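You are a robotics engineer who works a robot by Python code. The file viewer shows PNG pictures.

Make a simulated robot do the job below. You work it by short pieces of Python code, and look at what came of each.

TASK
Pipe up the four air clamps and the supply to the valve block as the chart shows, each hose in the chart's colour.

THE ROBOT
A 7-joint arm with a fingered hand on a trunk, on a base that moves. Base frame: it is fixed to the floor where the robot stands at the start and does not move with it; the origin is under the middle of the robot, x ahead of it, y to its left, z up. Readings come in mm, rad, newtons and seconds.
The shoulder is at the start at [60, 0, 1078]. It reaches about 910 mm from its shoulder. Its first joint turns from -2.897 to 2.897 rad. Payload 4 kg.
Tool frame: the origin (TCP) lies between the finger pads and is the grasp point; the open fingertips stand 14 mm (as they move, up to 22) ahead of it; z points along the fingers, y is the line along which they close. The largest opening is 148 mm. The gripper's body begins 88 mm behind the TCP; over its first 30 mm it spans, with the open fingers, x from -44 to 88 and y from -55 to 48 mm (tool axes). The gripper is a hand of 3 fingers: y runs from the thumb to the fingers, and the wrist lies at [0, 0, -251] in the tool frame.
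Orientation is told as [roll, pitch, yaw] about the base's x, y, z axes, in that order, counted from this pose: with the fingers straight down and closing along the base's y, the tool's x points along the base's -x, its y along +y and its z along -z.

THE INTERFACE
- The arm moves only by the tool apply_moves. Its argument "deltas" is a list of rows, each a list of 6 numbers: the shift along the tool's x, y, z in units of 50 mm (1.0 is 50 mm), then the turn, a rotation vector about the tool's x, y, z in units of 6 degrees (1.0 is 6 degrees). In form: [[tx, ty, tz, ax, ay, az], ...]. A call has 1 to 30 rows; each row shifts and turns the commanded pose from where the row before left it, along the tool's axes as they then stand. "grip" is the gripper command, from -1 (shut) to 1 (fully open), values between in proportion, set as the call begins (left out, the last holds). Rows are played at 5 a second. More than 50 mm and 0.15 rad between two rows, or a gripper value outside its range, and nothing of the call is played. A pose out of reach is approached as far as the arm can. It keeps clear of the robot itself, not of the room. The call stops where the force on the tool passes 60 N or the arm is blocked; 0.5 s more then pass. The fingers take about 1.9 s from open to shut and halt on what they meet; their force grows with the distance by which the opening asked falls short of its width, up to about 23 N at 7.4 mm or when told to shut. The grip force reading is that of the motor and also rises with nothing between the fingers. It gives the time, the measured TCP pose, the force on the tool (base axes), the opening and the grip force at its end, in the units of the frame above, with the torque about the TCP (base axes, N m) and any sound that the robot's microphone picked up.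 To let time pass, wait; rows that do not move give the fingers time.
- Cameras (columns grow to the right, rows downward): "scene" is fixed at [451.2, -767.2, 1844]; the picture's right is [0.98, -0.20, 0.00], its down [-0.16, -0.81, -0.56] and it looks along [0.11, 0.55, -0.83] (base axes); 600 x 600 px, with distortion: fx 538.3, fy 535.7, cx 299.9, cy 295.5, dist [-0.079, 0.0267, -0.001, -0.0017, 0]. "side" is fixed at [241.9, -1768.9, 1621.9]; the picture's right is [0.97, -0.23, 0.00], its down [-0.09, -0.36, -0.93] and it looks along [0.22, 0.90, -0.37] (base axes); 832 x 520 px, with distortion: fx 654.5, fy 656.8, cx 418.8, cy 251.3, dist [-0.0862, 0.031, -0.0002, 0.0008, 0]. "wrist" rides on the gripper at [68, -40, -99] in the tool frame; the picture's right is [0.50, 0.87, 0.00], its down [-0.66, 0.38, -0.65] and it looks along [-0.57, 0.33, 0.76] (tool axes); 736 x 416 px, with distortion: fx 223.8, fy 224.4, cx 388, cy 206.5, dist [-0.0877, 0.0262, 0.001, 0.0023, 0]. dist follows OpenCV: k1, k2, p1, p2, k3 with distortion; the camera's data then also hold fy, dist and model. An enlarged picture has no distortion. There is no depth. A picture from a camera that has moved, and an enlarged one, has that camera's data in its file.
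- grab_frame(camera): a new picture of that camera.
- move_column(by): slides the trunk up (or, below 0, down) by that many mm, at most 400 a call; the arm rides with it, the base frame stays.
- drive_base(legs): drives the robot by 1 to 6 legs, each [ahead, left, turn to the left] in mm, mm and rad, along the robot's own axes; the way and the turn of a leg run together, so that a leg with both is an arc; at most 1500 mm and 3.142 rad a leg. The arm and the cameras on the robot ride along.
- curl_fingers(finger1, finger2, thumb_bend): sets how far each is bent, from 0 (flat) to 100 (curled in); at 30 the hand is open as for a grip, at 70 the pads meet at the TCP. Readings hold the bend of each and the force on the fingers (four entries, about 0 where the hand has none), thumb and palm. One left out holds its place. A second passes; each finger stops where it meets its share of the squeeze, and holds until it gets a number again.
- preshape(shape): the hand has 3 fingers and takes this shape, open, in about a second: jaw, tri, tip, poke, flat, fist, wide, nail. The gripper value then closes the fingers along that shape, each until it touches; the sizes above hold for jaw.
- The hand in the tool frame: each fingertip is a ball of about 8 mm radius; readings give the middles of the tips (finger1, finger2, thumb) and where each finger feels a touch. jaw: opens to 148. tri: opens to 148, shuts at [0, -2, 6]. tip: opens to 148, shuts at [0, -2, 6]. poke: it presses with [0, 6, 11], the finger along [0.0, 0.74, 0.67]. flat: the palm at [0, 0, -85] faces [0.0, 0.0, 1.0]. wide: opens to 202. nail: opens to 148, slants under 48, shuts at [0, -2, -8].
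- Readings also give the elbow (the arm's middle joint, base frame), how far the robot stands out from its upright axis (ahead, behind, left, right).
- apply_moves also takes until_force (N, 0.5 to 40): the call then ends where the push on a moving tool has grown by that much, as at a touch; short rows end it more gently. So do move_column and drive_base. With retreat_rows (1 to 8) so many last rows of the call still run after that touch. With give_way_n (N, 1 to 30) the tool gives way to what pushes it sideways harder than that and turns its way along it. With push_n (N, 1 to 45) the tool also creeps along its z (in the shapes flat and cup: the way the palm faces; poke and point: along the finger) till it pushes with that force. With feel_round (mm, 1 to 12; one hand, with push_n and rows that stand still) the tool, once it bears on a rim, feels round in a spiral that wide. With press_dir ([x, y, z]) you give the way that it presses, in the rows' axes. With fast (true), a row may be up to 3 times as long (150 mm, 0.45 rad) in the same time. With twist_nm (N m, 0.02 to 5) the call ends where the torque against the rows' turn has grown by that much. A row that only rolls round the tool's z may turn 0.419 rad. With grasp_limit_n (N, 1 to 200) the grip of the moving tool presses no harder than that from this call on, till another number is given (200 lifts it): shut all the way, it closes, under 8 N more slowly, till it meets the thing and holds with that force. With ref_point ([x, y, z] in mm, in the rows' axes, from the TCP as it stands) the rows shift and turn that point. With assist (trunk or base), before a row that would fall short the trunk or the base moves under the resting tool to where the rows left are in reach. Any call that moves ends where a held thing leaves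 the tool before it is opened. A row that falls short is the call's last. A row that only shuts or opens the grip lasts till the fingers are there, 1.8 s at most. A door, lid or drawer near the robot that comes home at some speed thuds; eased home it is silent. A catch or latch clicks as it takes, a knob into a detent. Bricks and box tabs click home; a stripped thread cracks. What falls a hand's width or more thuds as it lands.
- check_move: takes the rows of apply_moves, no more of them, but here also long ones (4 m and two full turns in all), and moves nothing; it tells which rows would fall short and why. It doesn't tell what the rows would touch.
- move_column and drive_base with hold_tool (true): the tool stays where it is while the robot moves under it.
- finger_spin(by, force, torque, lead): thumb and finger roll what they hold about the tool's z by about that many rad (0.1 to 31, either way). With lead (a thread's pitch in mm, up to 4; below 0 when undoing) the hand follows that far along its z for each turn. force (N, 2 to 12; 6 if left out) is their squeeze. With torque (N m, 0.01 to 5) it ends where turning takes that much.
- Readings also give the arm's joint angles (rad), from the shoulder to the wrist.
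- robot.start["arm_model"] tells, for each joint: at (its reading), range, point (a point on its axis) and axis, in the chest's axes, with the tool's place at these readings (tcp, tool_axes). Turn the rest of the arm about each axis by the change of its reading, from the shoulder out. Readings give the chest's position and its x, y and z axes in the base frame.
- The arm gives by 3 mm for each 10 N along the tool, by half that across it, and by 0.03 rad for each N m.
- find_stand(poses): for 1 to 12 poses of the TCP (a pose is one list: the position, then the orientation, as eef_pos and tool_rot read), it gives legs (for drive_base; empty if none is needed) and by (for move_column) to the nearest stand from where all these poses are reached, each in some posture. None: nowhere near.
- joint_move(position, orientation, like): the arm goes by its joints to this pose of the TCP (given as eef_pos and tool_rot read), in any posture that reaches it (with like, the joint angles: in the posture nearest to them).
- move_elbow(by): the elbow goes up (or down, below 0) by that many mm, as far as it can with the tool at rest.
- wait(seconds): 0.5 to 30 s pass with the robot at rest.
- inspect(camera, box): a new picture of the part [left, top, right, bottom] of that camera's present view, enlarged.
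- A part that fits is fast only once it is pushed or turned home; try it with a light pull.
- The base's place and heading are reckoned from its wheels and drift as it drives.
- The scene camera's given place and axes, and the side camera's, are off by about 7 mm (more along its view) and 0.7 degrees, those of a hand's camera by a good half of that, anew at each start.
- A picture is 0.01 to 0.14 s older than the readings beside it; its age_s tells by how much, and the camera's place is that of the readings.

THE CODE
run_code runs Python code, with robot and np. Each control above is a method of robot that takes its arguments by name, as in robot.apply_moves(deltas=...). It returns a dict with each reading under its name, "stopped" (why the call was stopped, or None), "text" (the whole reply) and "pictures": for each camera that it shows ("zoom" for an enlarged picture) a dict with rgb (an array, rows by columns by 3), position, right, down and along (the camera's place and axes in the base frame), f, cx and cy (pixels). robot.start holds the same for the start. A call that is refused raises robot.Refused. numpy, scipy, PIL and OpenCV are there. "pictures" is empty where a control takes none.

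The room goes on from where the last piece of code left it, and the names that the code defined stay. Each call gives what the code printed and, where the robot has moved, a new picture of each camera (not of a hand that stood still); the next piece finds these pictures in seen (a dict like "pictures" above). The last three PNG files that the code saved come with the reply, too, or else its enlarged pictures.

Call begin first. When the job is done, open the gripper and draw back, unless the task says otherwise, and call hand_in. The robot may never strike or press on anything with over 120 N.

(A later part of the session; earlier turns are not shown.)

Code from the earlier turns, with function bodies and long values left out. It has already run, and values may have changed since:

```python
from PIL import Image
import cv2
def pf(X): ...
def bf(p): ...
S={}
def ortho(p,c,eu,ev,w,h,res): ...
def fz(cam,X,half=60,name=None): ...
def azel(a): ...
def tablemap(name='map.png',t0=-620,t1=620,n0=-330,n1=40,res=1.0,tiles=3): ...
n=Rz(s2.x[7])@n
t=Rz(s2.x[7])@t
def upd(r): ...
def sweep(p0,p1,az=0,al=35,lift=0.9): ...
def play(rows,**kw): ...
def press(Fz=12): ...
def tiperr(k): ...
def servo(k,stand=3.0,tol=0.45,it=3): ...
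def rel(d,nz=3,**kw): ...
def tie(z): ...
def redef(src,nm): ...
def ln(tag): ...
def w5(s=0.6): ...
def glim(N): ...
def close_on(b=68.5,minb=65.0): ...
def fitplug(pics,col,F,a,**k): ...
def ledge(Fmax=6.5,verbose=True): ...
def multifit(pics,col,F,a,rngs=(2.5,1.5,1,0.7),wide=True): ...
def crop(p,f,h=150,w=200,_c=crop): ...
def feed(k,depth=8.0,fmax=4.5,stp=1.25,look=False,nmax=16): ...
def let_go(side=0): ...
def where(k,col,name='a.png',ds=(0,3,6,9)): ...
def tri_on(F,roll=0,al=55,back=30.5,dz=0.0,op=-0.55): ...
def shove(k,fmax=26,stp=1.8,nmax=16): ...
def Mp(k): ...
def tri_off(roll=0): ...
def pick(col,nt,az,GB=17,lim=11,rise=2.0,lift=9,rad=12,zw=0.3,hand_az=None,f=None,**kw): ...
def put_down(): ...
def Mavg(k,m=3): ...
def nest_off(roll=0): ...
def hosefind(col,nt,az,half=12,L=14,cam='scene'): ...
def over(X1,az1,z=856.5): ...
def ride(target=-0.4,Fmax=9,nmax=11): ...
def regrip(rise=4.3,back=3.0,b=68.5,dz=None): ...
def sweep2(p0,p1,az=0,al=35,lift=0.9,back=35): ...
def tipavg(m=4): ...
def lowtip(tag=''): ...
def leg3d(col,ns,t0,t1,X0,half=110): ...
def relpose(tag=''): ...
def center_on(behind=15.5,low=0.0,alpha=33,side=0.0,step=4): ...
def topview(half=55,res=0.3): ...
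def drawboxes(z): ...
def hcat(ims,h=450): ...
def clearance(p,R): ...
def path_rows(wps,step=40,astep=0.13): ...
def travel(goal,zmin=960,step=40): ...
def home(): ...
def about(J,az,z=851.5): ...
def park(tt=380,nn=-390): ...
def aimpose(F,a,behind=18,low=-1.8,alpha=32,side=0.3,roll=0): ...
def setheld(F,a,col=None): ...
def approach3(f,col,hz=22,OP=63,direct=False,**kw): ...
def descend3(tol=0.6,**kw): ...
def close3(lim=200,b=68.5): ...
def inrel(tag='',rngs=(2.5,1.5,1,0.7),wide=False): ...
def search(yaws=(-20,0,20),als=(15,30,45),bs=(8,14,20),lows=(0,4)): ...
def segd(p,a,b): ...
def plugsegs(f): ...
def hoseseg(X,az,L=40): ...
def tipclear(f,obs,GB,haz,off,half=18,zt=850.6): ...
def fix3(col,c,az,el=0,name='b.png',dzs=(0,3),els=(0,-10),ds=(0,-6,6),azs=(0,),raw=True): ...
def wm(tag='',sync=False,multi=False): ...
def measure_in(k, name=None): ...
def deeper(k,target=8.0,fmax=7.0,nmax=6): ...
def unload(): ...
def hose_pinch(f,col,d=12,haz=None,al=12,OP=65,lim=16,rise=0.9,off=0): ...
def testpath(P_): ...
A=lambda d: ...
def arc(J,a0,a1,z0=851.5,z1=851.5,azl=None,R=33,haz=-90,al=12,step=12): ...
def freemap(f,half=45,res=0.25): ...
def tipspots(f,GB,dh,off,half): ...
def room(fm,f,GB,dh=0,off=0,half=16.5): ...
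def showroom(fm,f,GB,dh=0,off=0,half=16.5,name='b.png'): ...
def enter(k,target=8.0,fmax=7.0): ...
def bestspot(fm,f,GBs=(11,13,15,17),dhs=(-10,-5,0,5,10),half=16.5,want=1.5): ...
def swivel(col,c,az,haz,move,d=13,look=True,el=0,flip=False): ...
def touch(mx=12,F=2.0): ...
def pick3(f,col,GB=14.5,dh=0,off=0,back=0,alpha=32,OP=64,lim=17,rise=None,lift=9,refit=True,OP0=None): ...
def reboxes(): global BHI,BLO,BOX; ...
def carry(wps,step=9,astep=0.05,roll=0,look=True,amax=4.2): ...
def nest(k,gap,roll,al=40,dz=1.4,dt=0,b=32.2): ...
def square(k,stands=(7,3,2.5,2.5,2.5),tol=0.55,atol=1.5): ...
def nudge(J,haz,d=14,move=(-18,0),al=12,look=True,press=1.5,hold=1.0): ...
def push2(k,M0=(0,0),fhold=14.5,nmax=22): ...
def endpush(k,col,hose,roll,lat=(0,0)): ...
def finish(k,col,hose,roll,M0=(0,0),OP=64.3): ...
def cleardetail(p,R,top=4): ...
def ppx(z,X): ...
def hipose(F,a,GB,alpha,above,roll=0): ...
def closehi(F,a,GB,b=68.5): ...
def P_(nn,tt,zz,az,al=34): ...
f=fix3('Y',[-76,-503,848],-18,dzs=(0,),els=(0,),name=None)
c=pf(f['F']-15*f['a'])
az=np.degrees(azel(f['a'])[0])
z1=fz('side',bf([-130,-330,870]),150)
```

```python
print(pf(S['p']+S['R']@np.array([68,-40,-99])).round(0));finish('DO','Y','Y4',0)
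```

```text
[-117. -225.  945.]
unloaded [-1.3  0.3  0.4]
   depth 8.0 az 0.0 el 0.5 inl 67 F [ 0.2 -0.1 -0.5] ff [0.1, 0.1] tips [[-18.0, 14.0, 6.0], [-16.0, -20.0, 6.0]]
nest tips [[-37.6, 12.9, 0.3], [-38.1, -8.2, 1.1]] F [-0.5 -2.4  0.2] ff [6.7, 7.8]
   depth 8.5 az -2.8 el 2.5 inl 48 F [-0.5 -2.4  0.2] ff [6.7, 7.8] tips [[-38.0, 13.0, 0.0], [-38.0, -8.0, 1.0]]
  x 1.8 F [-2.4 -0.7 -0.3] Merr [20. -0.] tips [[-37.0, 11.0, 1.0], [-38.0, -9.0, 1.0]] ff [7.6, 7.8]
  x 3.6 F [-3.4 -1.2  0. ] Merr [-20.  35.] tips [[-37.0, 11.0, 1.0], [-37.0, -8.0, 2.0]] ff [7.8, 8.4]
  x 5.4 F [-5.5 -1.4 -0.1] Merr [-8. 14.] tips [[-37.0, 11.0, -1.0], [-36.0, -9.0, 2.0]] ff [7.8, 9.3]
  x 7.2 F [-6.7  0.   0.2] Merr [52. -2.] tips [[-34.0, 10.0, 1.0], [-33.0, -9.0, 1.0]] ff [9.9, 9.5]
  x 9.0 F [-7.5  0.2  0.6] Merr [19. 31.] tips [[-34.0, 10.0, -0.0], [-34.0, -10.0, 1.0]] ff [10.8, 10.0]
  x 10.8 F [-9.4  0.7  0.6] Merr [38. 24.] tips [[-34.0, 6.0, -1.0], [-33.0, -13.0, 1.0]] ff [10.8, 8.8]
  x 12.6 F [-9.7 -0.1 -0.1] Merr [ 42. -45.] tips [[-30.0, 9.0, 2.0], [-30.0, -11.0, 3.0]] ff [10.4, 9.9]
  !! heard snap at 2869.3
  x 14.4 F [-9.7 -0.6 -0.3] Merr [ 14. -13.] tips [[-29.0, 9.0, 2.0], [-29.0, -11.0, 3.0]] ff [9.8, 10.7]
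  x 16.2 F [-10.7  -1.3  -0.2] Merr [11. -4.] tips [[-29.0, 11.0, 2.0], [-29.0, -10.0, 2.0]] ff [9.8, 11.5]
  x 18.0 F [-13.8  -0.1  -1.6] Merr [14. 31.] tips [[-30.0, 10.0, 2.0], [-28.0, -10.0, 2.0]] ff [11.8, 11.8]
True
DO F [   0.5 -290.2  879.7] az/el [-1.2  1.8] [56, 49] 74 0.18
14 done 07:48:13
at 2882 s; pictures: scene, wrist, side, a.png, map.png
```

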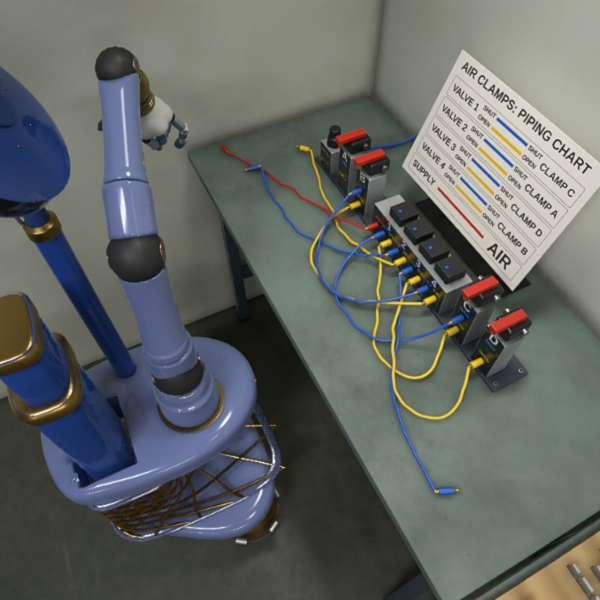

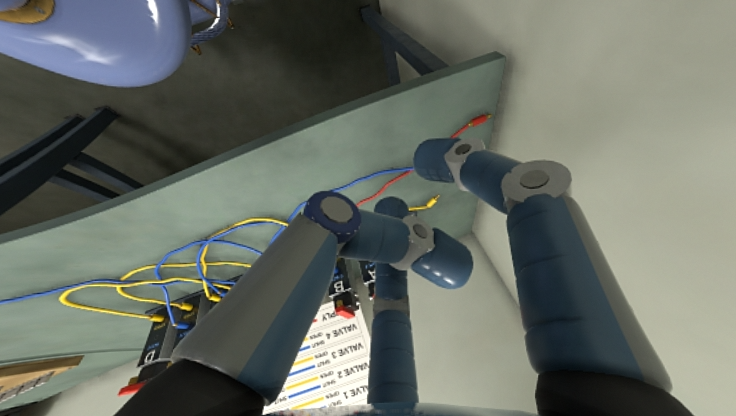

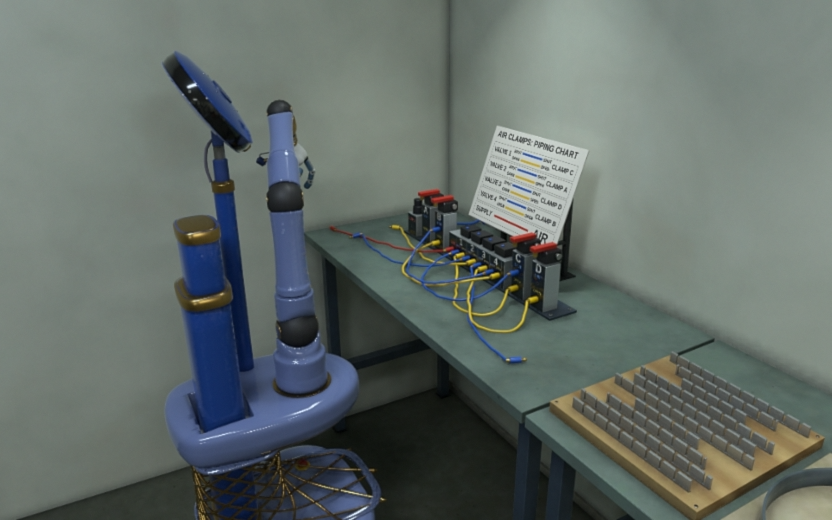

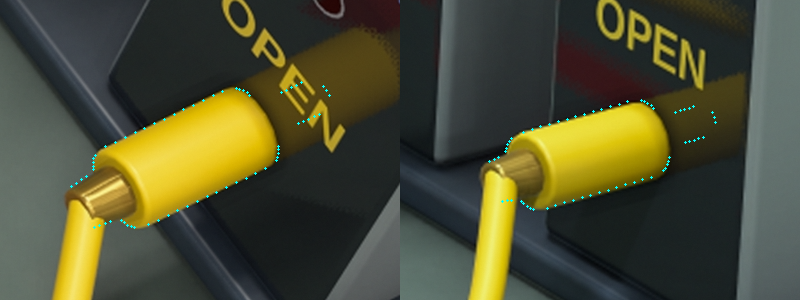

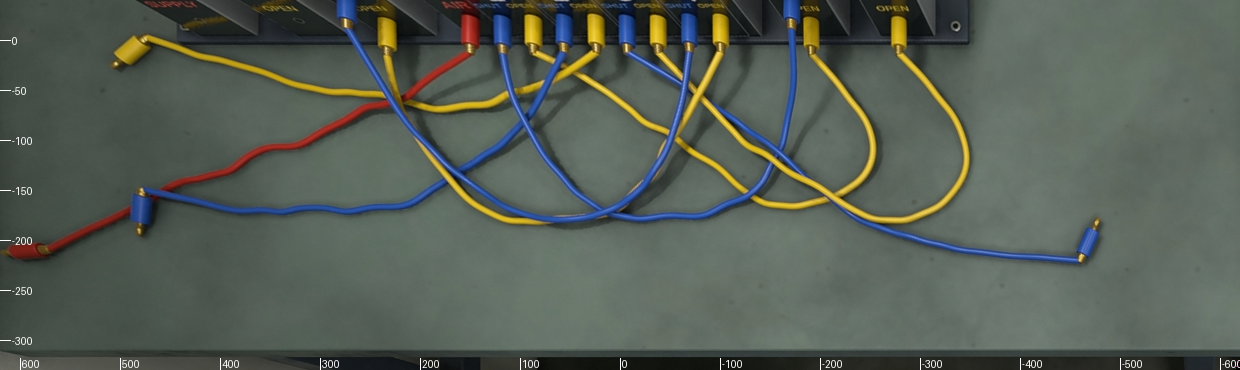

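```python
f=fix3('B',[-201,-468,848],-22,dzs=(0,),els=(0,),name=None)
pick3(f,'B',alpha=38,rise=0.8,GB=17,dh=0,off=0)
carry([(-150,-462,872,-18)],amax=3.0)
```

```text
fix3 F [-191.4 -473.5  847.3] az/el [-23.8   0.4] [72, 72] 127 0.08
   centre [-203.3 -468.3  847.2]
   above inl 138 [50, 65, 33] behind 21.0 side 1.2 low 23.9 yaw 0.2 alpha 38.0
   refit d [0.1 0.2 1.2] [0.1 0. ]
touch [[-198.1, -453.2, 850.8], [-210.6, -482.2, 849.5]] [-0.7  0.4  3.4] stopped in row 9: th
rise 0.8 bend [67.0, 66.0] ff [5.9, 8.7] gap 24.8 F [ 0.3 -0.4  3.6]
held behind 15.8 above 1.7 yaw -1.6 alpha 39.8 inl 24 c [-1.  5.  7.] gap 23.8 ff [5.4, 5.4] F [ 0.8 -0.4  0.5]
[-150, -462, 872, -18] behind 16.2 above 2.0 yaw -1.3 alpha 39.9 inl 26 c [-1.  5.  7.] gap 23.8 ff [5.3, 5.5] F [ 0.2 -0.7  0.2]
at 2900 s; pictures: scene, wrist, side, 4893_zoom.png, 4903_zoom.png, 4907_zoom.png
```

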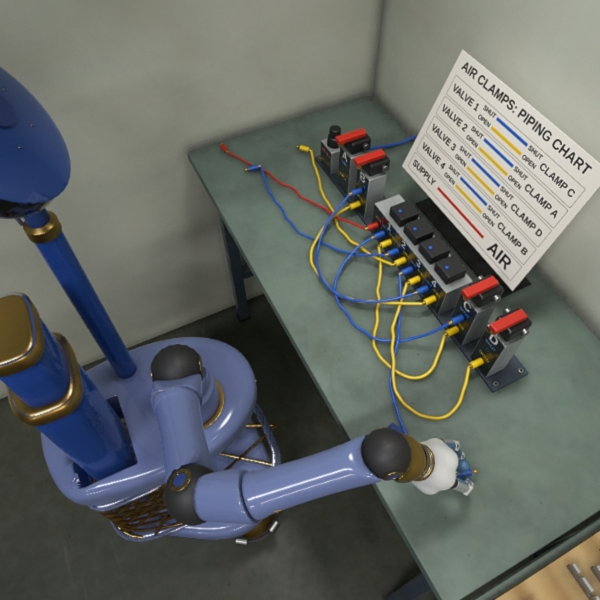

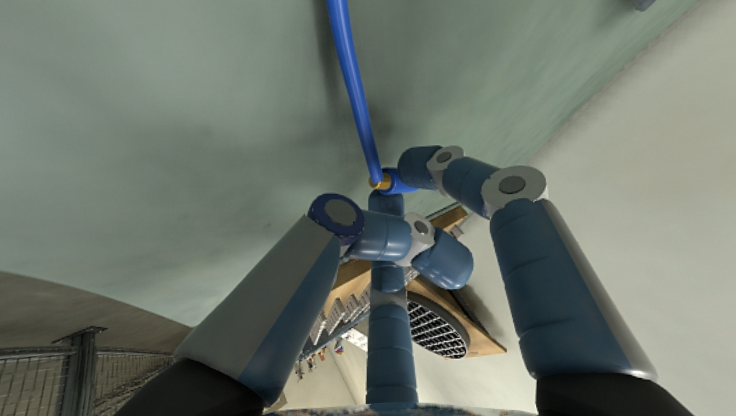

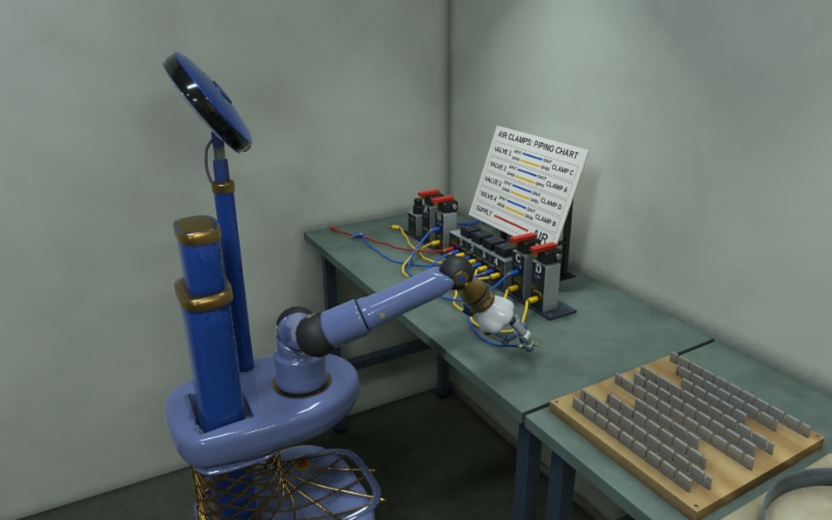

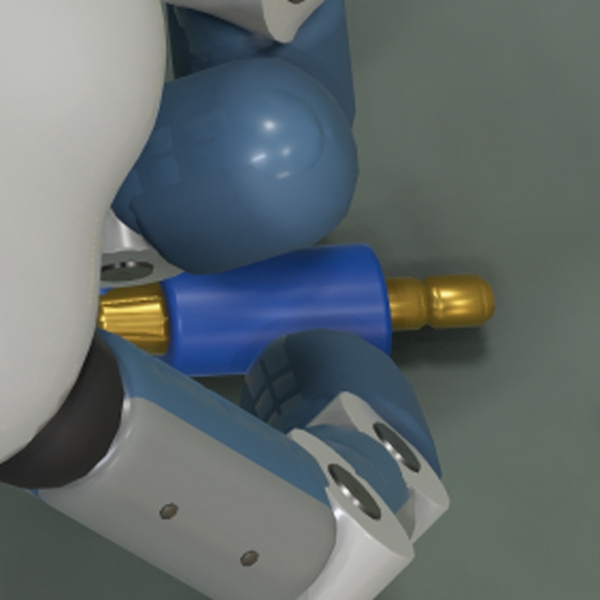

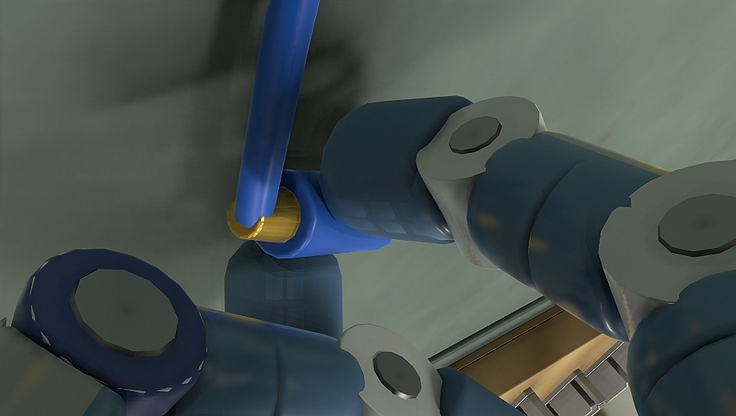

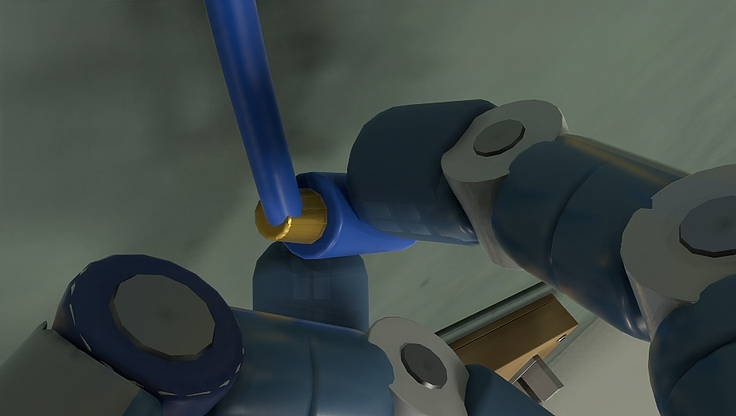

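```python
carry([(-105,-435,900,-8),(-70,-390,922,0),(-58,-340,932,0),(-48,-295,932,0),(-25,-289.7,925,0)],amax=3.3)
z1=fz('side',bf([-130,-290,880]),150);Image.fromarray(z1['rgb']).save('a.png')
```

```text
[-105, -435, 900, -8] behind 16.5 above 2.1 yaw -1.0 alpha 40.1 inl 28 c [-1.  5.  7.] gap 23.8 ff [5.3, 5.5] F [-0.1  0.6  0.3]
[-70, -390, 922, 0] behind 16.4 above 2.0 yaw -0.3 alpha 39.9 inl 28 c [-1.  5.  7.] gap 23.8 ff [5.3, 5.4] F [ 0.1  0.9 -0.5]
[-58, -340, 932, 0] behind 16.2 above 1.9 yaw -0.3 alpha 40.5 inl 26 c [-1.  5.  7.] gap 23.8 ff [5.2, 5.3] F [-0.1  0.   0.4]
[-48, -295, 932, 0] behind 16.8 above 2.3 yaw -1.2 alpha 40.8 inl 25 c [-1.  5.  7.] gap 23.8 ff [5.3, 5.4] F [-0.5 -0.4 -0.2]
[-25, -290, 925, 0] behind 17.2 above 2.5 yaw -1.3 alpha 39.8 inl 27 c [-1.  5.  7.] gap 23.8 ff [5.3, 5.2] F [-0.6  1.   0.1]
at 2907 s; pictures: scene, wrist, side, a.png
```

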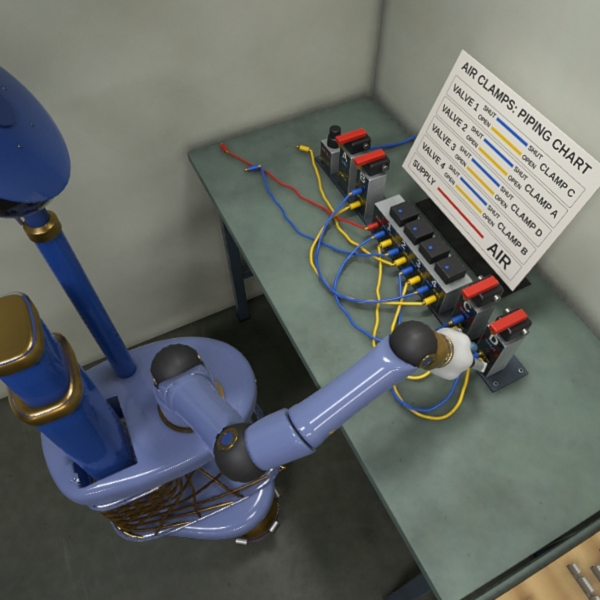

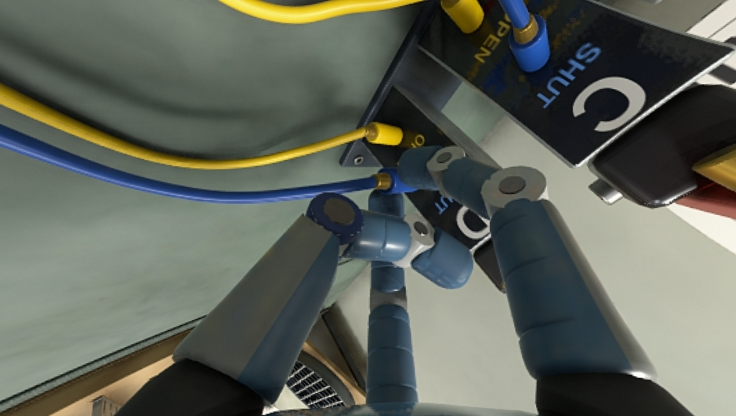

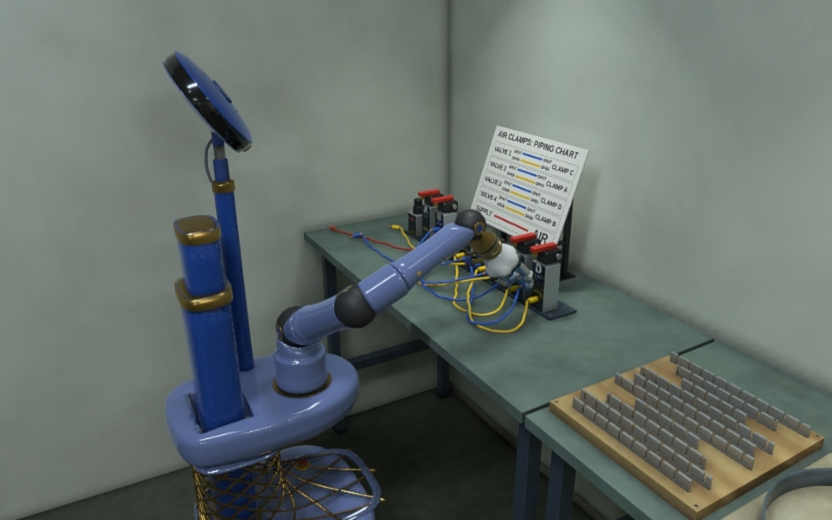

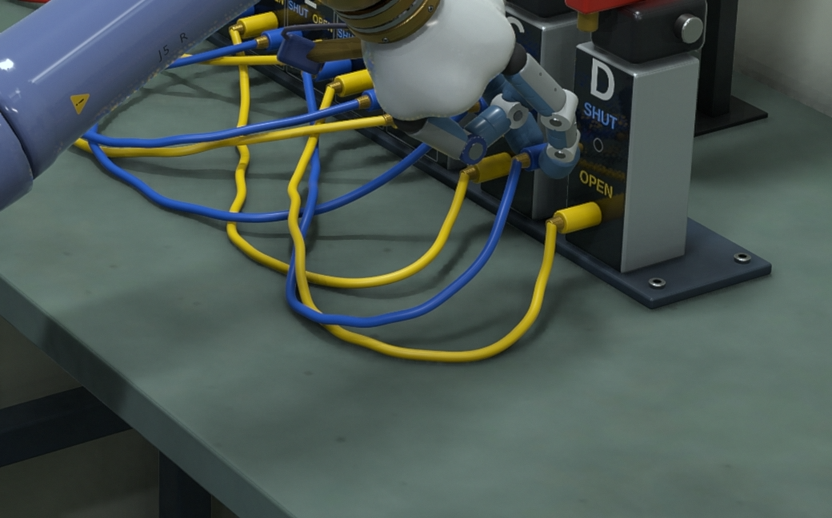

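```python
dep=enter('DS')
```

```text
held F [ -26.8 -289.8  925.8] az/el [-1.5 -0.7] [30, 23, 21] 60 0.14
   tip [ -12.9 -290.2  925.7] yaw/alpha [-2.6 41.4] pinch behind 16.5 side -0.1 above 3.8 woff [0. 0. 0.]
   err [-12.9  -0.5   1.7]
held F [ -16.6 -290.6  925.7] az/el [0.3 0.9] [32, 25, 21] 68 0.13
   tip [  -2.6 -290.6  925.9] yaw/alpha [-2.1 40.7] pinch behind 15.9 side -0.3 above 4.1 woff [0. 0. 0.]
   err [-2.6 -0.9  2. ]
held F [ -15.9 -289.9  924. ] az/el [-0.4  0.5] [31, 25, 22] 61 0.13
   tip [  -1.9 -290.   924.1] yaw/alpha [-2.7 41. ] pinch behind 14.7 side -0.3 above 2.2 woff [0. 0. 0.]
   err [-1.9 -0.3  0.2]
   depth 3.3 az -0.5 el 1.5 inl 62 F [-0.7 -0.1 -0. ] ff [5.4, 5.5] tips [[-27.0, 10.0, 4.0], [-27.0, -13.0, 2.0]]
   depth 4.3 az -0.8 el 0.3 inl 52 F [-1.7  0.   0.2] ff [5.5, 5.7] tips [[-26.0, 10.0, 7.0], [-25.0, -12.0, 4.0]]
   depth 4.2 az -0.7 el 0.4 inl 52 F [-2.1  0.3  0. ] ff [5.5, 5.5] tips [[-26.0, 10.0, 7.0], [-25.0, -12.0, 4.0]]
   depth 5.1 az -0.6 el -1.1 inl 62 F [-3.1 -0.   0.1] ff [5.8, 5.8] tips [[-24.0, 11.0, 5.0], [-22.0, -12.0, 2.0]]
   depth 6.6 az -1.3 el 0.8 inl 59 F [-3.4 -0.2  0. ] ff [5.9, 5.9] tips [[-22.0, 9.0, 5.0], [-22.0, -14.0, 1.0]]
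   depth 7.9 az 0.7 el -0.2 inl 37 F [-3.6  0.2  0.1] ff [6.2, 5.6] tips [[-22.0, 11.0, 3.0], [-21.0, -14.0, 1.0]]
   depth 8.8 az -0.9 el 0.4 inl 54 F [-4.6  0.3  0.8] ff [6.3, 5.8] tips [[-20.0, 11.0, 4.0], [-20.0, -14.0, 1.0]]
at 2917 s; pictures: scene, wrist, side, 4977_zoom.png, 4978_zoom.png, 4979_zoom.png
```

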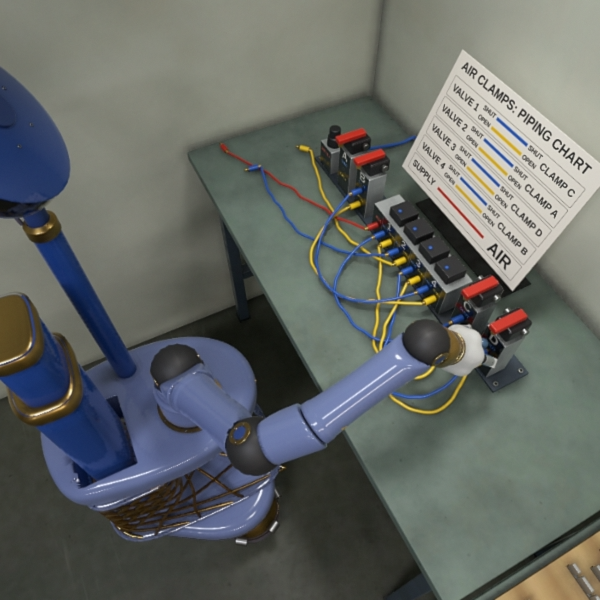

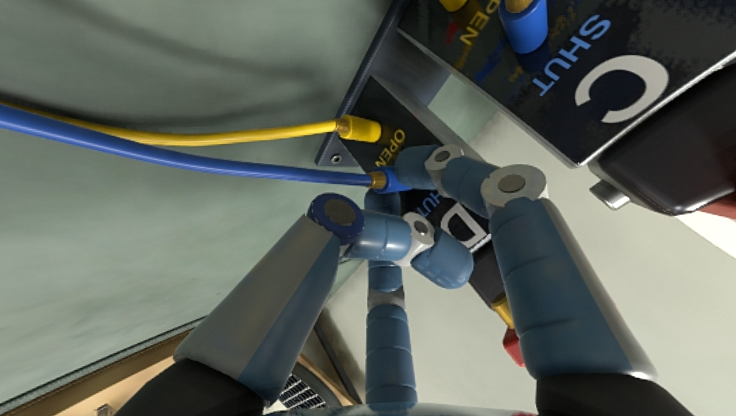

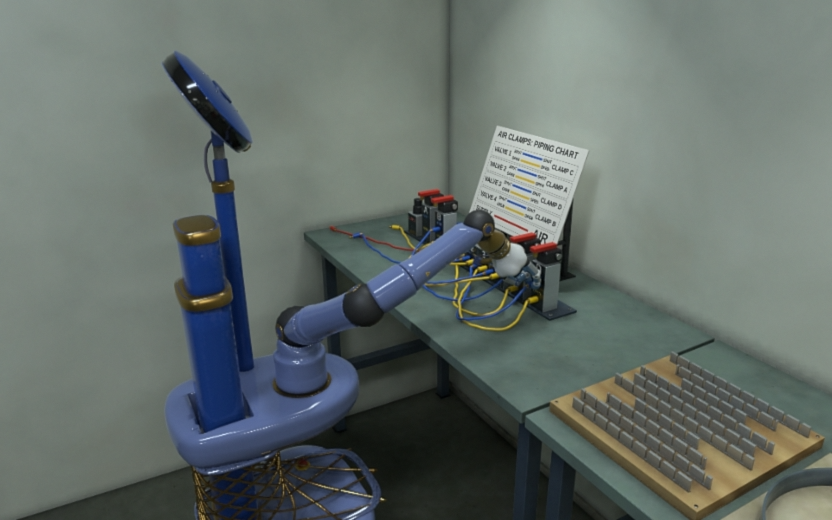

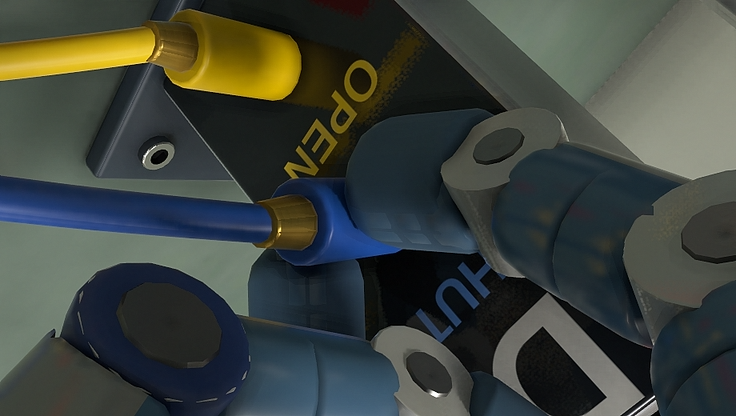

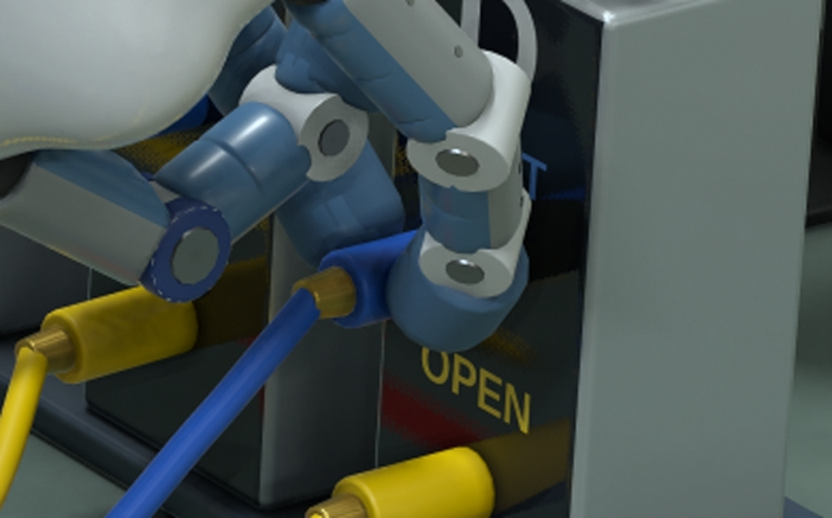

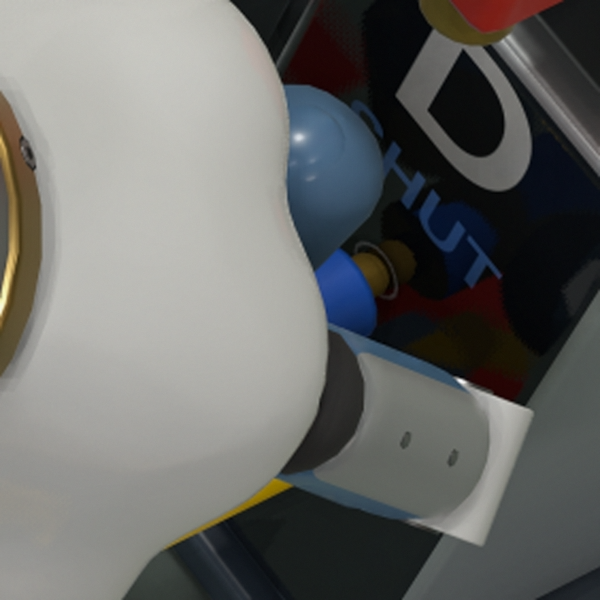

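```python
finish('DS','B','B3',0)
```

```text
unloaded [-0.9  0.2 -0.3]
   depth 8.5 az 0.5 el -0.2 inl 80 F [ 0.2  0.  -0. ] ff [0.0, 0.0] tips [[-17.0, 16.0, 8.0], [-16.0, -19.0, 8.0]]
nest tips [[-36.4, 9.6, 0.3], [-37.6, -10.7, -1.3]] F [-1.1  0.5  1.4] ff [6.3, 5.7]
   depth 8.2 az -1.1 el 4.7 inl 46 F [-1.1  0.5  1.4] ff [6.3, 5.7] tips [[-36.0, 10.0, 0.0], [-38.0, -11.0, -1.0]]
  x 1.8 F [-2.9  0.4 -0.2] Merr [46.  2.] tips [[-39.0, 9.0, 1.0], [-38.0, -11.0, -0.0]] ff [6.8, 6.3]
  x 3.6 F [-4.5 -0.2  0.1] Merr [24. 10.] tips [[-36.0, 10.0, -0.0], [-36.0, -11.0, -1.0]] ff [6.9, 6.7]
  x 5.4 F [-5.8  0.4 -0.1] Merr [69. 40.] tips [[-35.0, 9.0, 2.0], [-36.0, -11.0, 0.0]] ff [7.3, 7.3]
  x 7.2 F [-7.6 -0.3 -0.2] Merr [-21. -50.] tips [[-35.0, 9.0, 1.0], [-33.0, -12.0, -1.0]] ff [7.2, 8.3]
  x 9.0 F [-8.2  0.3  0. ] Merr [ 28. -18.] tips [[-35.0, 9.0, 2.0], [-33.0, -11.0, 2.0]] ff [7.5, 8.9]
  x 10.8 F [-10.9  -0.1   0.3] Merr [ 4. -3.] tips [[-32.0, 10.0, 3.0], [-32.0, -10.0, 3.0]] ff [10.7, 10.5]
  !! heard snap at 2932.7
  x 12.6 F [-11.1  -1.   -1. ] Merr [10. 18.] tips [[-28.0, 11.0, 3.0], [-28.0, -10.0, 3.0]] ff [9.9, 9.9]
  x 14.3 F [-13.1  -0.6  -0.8] Merr [ 7. 30.] tips [[-28.0, 10.0, 2.0], [-28.0, -10.0, 2.0]] ff [11.1, 10.4]
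True
DS F [   0.7 -289.7  924.2] az/el [-0.9  0.6] [54, 49] 94 0.09
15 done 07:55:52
at 2945 s; pictures: scene, wrist, side, a.png, map.png
```

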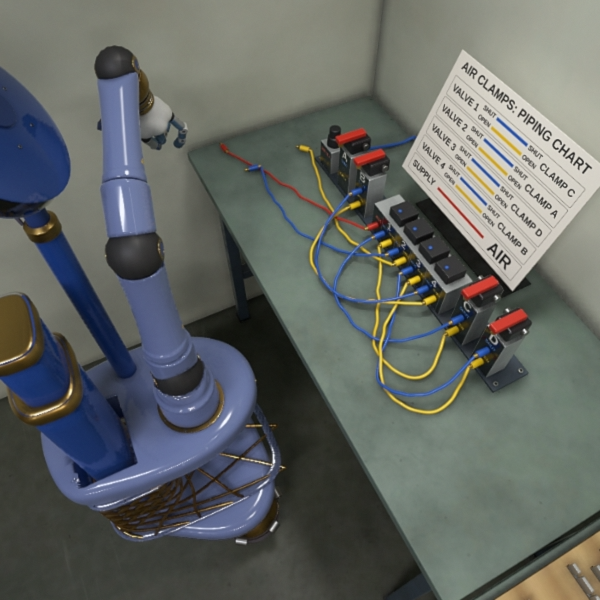

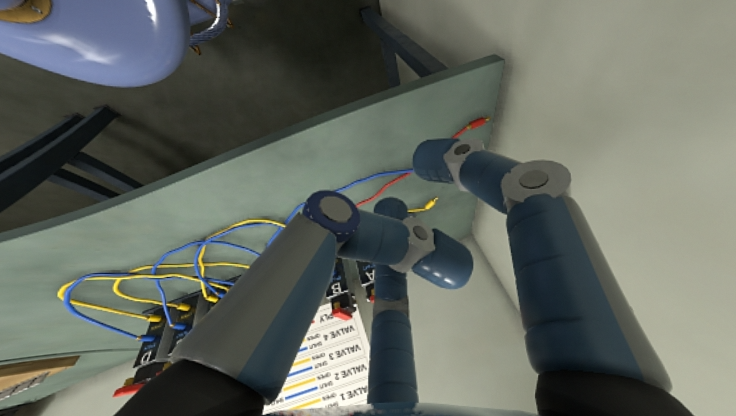

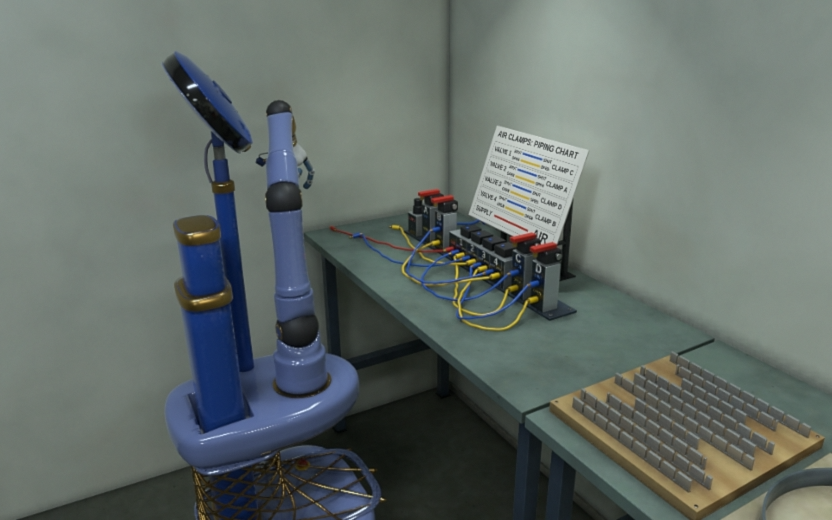

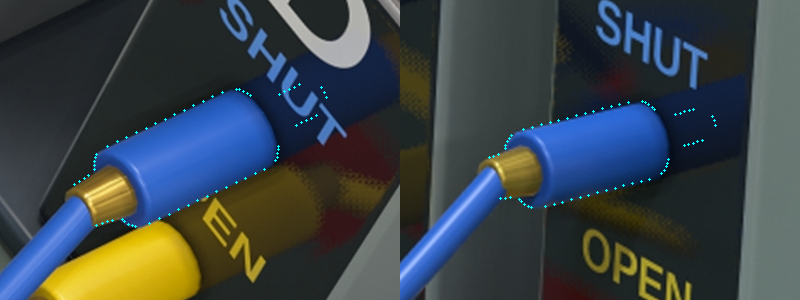

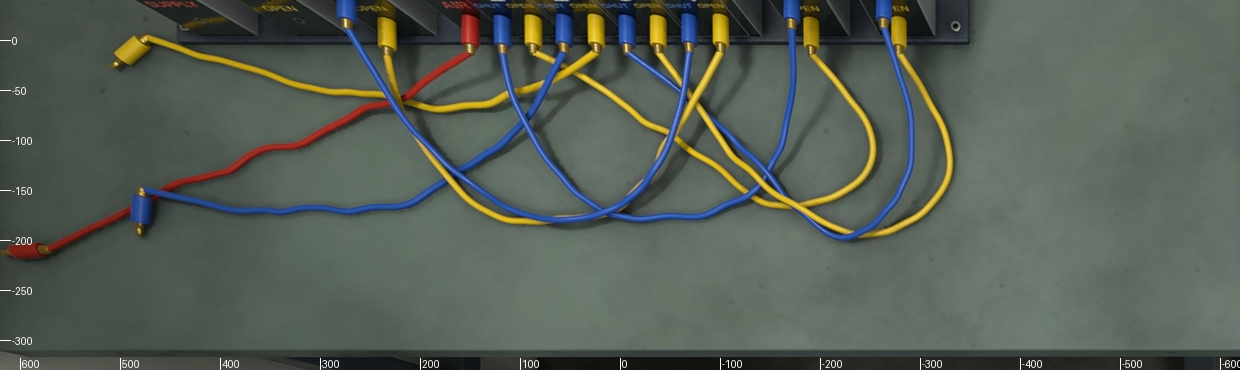

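```python
z=fz('scene',bf([-100,480,846]),190);im,X=ortho(z,bf([-110,470,845]),-t,-n,340,340,0.4)
im=im.copy()
for tt in range(300,641,50): cv2.line(im,(int((640-tt)/0.4),0),(int((640-tt)/0.4),12),(255,255,255),1);cv2.putText(im,str(tt),(int((640-tt)/0.4)+2,24),0,0.45,(255,255,255))
for nn in range(-250,51,50): cv2.line(im,(0,int((60-nn)/0.4)),(12,int((60-nn)/0.4)),(255,255,255),1);cv2.putText(im,str(nn),(14,int((60-nn)/0.4)+4),0,0.45,(255,255,255))
Image.fromarray(im).save('a.png');z2=fz('side',bf([-100,480,860]),130);Image.fromarray(z2['rgb']).save('b.png')
```

```text
at 2945 s; pictures: a.png, b.png
```

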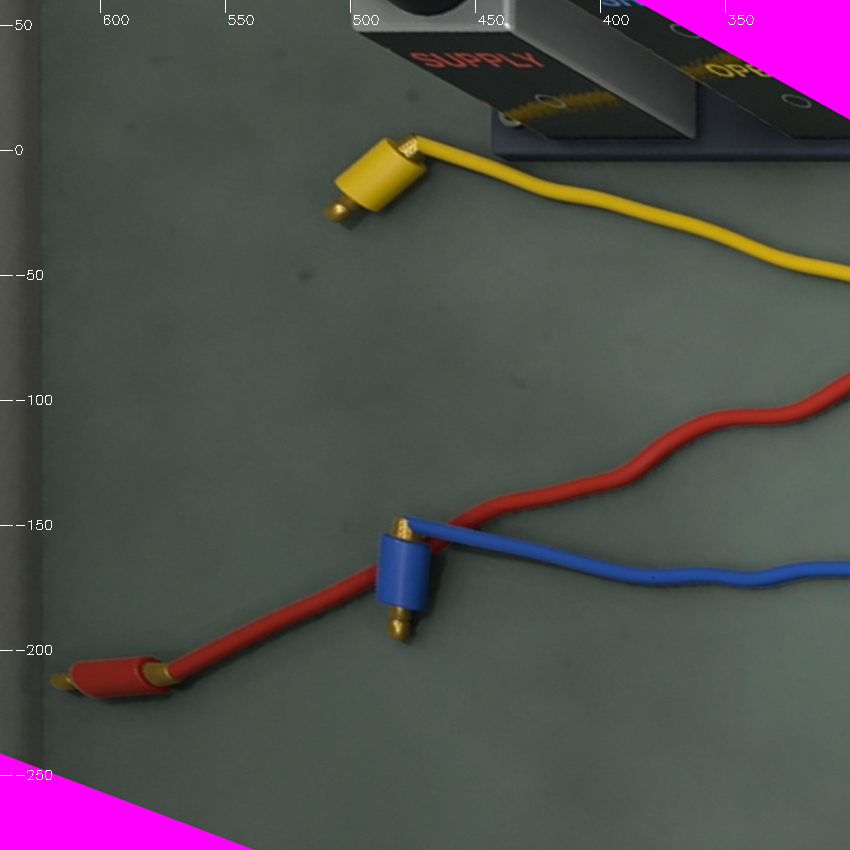

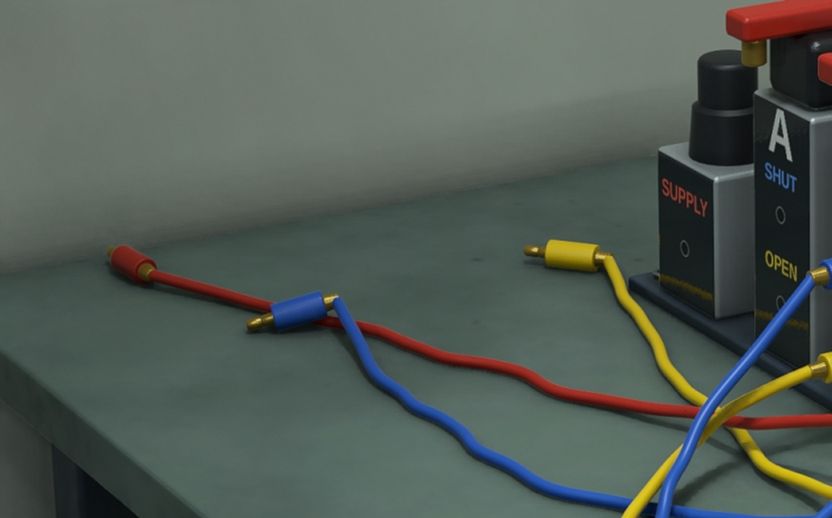

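```python
def leftmap(name='a.png',c=(-110,470)):
    z=fz('scene',bf([c[0],c[1],846]),215);im,X=ortho(z,bf([c[0],c[1],845]),-t,-n,340,340,0.5);im=im.copy();t0=c[1]+170;n0=c[0]+170
    for tt in range(100,651,50): cv2.line(im,(int((t0-tt)/0.5),0),(int((t0-tt)/0.5),12),(255,255,255),1);cv2.putText(im,str(tt),(int((t0-tt)/0.5)+2,24),0,0.45,(255,255,255))
    for nn in range(-300,51,50): cv2.line(im,(0,int((n0-nn)/0.5)),(12,int((n0-nn)/0.5)),(255,255,255),1);cv2.putText(im,str(nn),(14,int((n0-nn)/0.5)+4),0,0.45,(255,255,255))
    z2=fz('side',bf([c[0],c[1],860]),130);Image.fromarray(hcat([im,z2['rgb']],560)).save(name)
glim(200);sweep((18,464),(-72,458),az=0,al=35);park();leftmap()
```

```text
Traceback (most recent call last):
  File "code287", line 6, in <module>
    glim(200);sweep((18,464),(-72,458),az=0,al=35);park();leftmap()
              ~~~~~^^^^^^^^^^^^^^^^^^^^^^^^^^^^^^^
  File "code74", line 15, in sweep
    travel(tip_pose(X0+up*25,a,al));settle(*tip_pose(X0+up*16,a,al),tol=0.8,it=2)
    ~~~~~~^^^^^^^^^^^^^^^^^^^^^^^^^
  File "code177", line 33, in travel
    if 'every row' not in tx: raise RuntimeError(tx)
                              ^^^^^^^^^^^^^^^^^^^^^^
RuntimeError: would fall short: row 3, 4 (row 3: the arm is stretched; short by 51.0 mm and 0.105 rad; the last pose is in reach with the trunk moved by 50.0 mm; with assist the robot looks for a place from which the rows are in reach)
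fingertips at the last pose, as now bent (base frame): [[697.0, 410.0, 873.0], [701.0, 396.0, 873.0], [693.0, 402.0, 923.0]]
at 2946 s; pictures: scene, wrist, side
```

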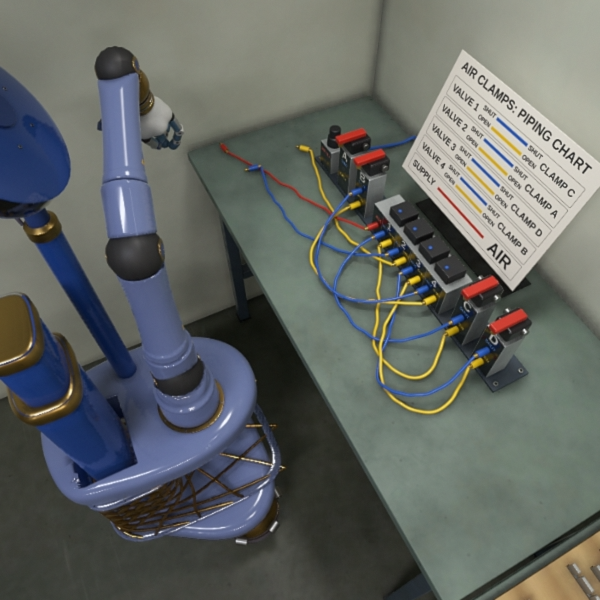

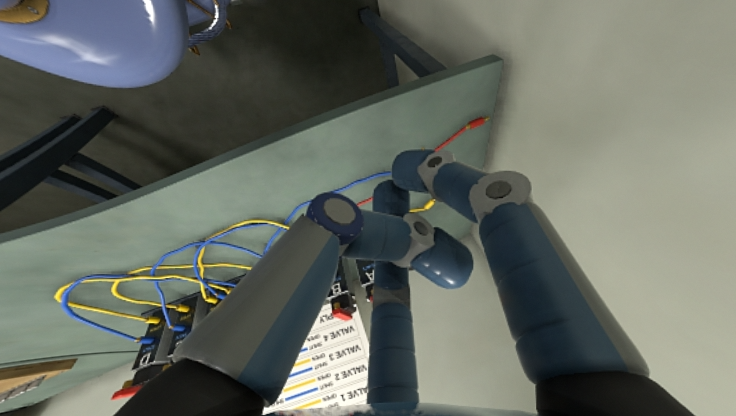

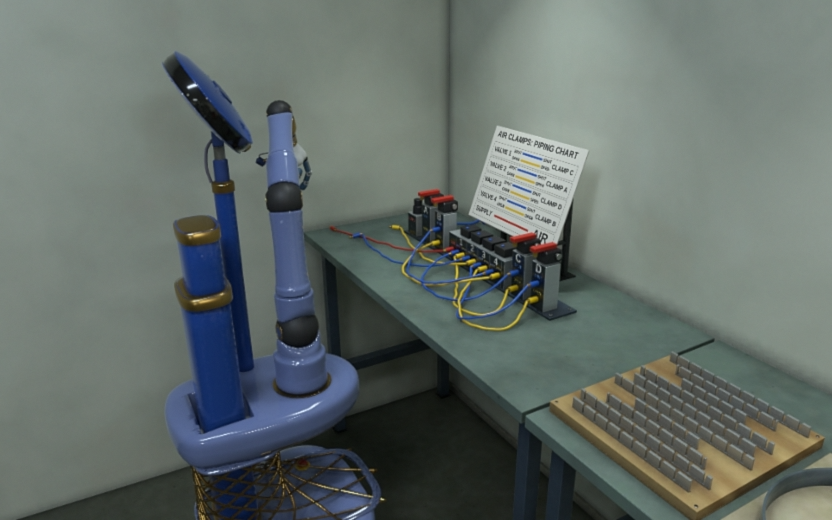

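```python
r=upd(robot.move_column(by=180,hold_tool=True));print(r['stopped'],r['trunk travel left (down, up)']);TRUNK=180
sweep((18,464),(-72,458),az=0,al=35);park();leftmap()
```

```text
None [-424.0, 166.0]
touch at 849.3 [ 0.9 -0.2  2. ]
swept to [-71.3 459.8 851.4] [-0.6 -0.3  0.3]
at 2969 s; pictures: scene, wrist, side, a.png
```

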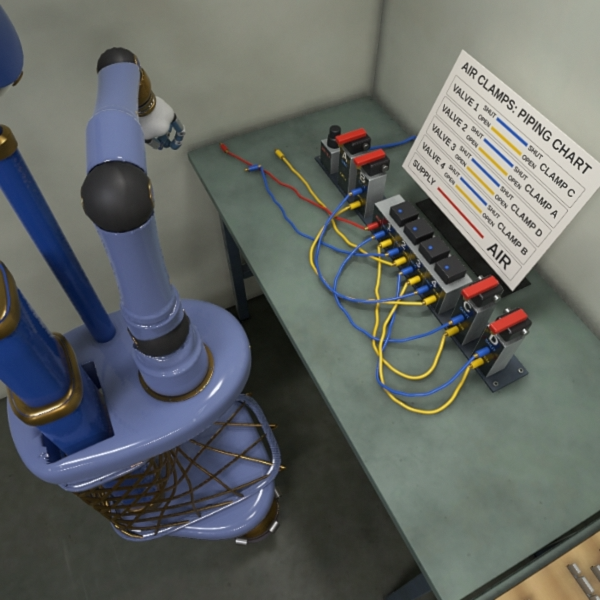

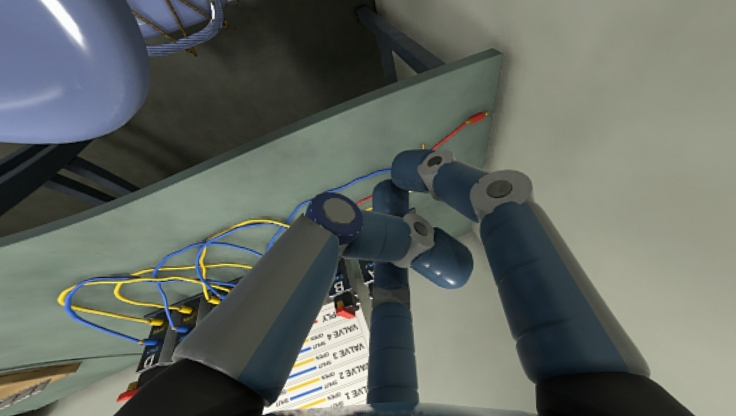

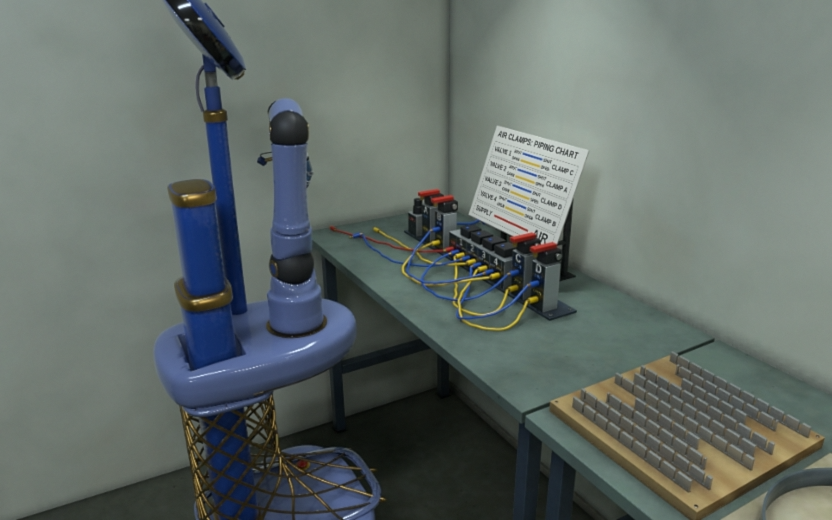

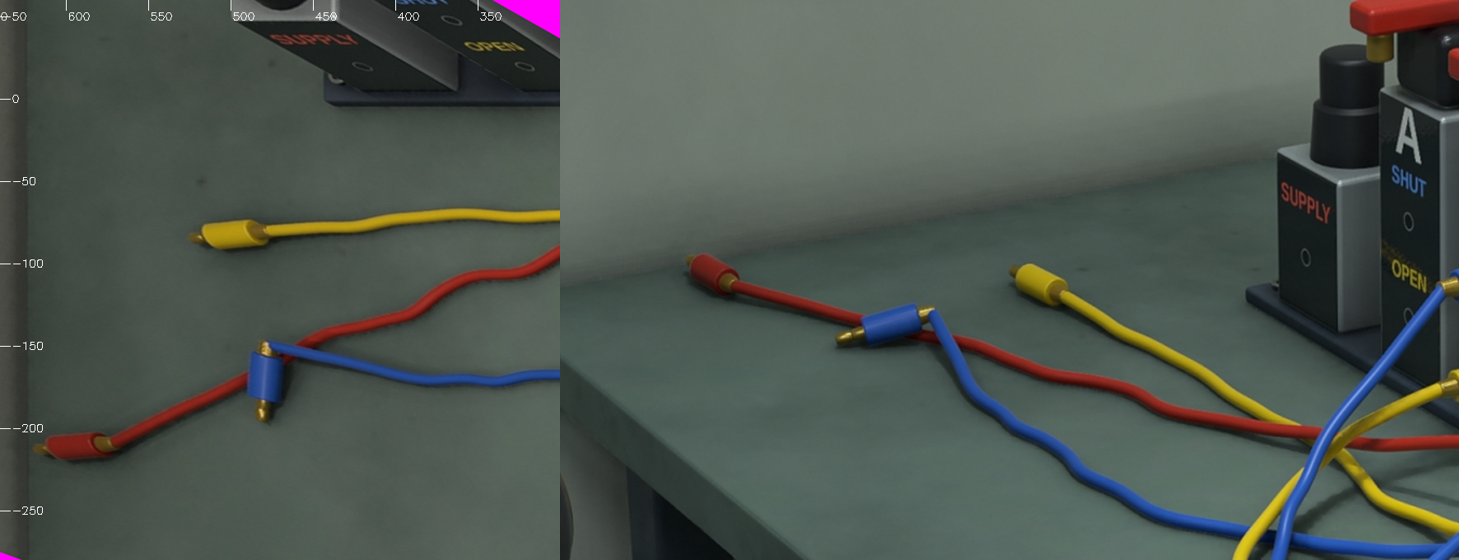

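```python
J=swivel('Y',(-83,499),93,92,move=np.array([14,0]),d=12);print(J);park();leftmap('b.png')
```

```text
fix3 F [-84.9 506.6 847.6] az/el [96.3  0.8] [63, 55] 110 0.08
   centre [-83.5 493.7 847.4]
hose at [-78.1 451.9 844.2] az 93.1 9 res 0.05
down [[-85.5, 461.1, 852.6], [-70.4, 461.2, 852.5]] [-0.3 -0.2  1. ] stopped in row 14: t
   end F [-0.5  0.4  0.7]
[-65.19083037 471.92257276]
at 2988 s; pictures: scene, wrist, side, a.png, b.png
```

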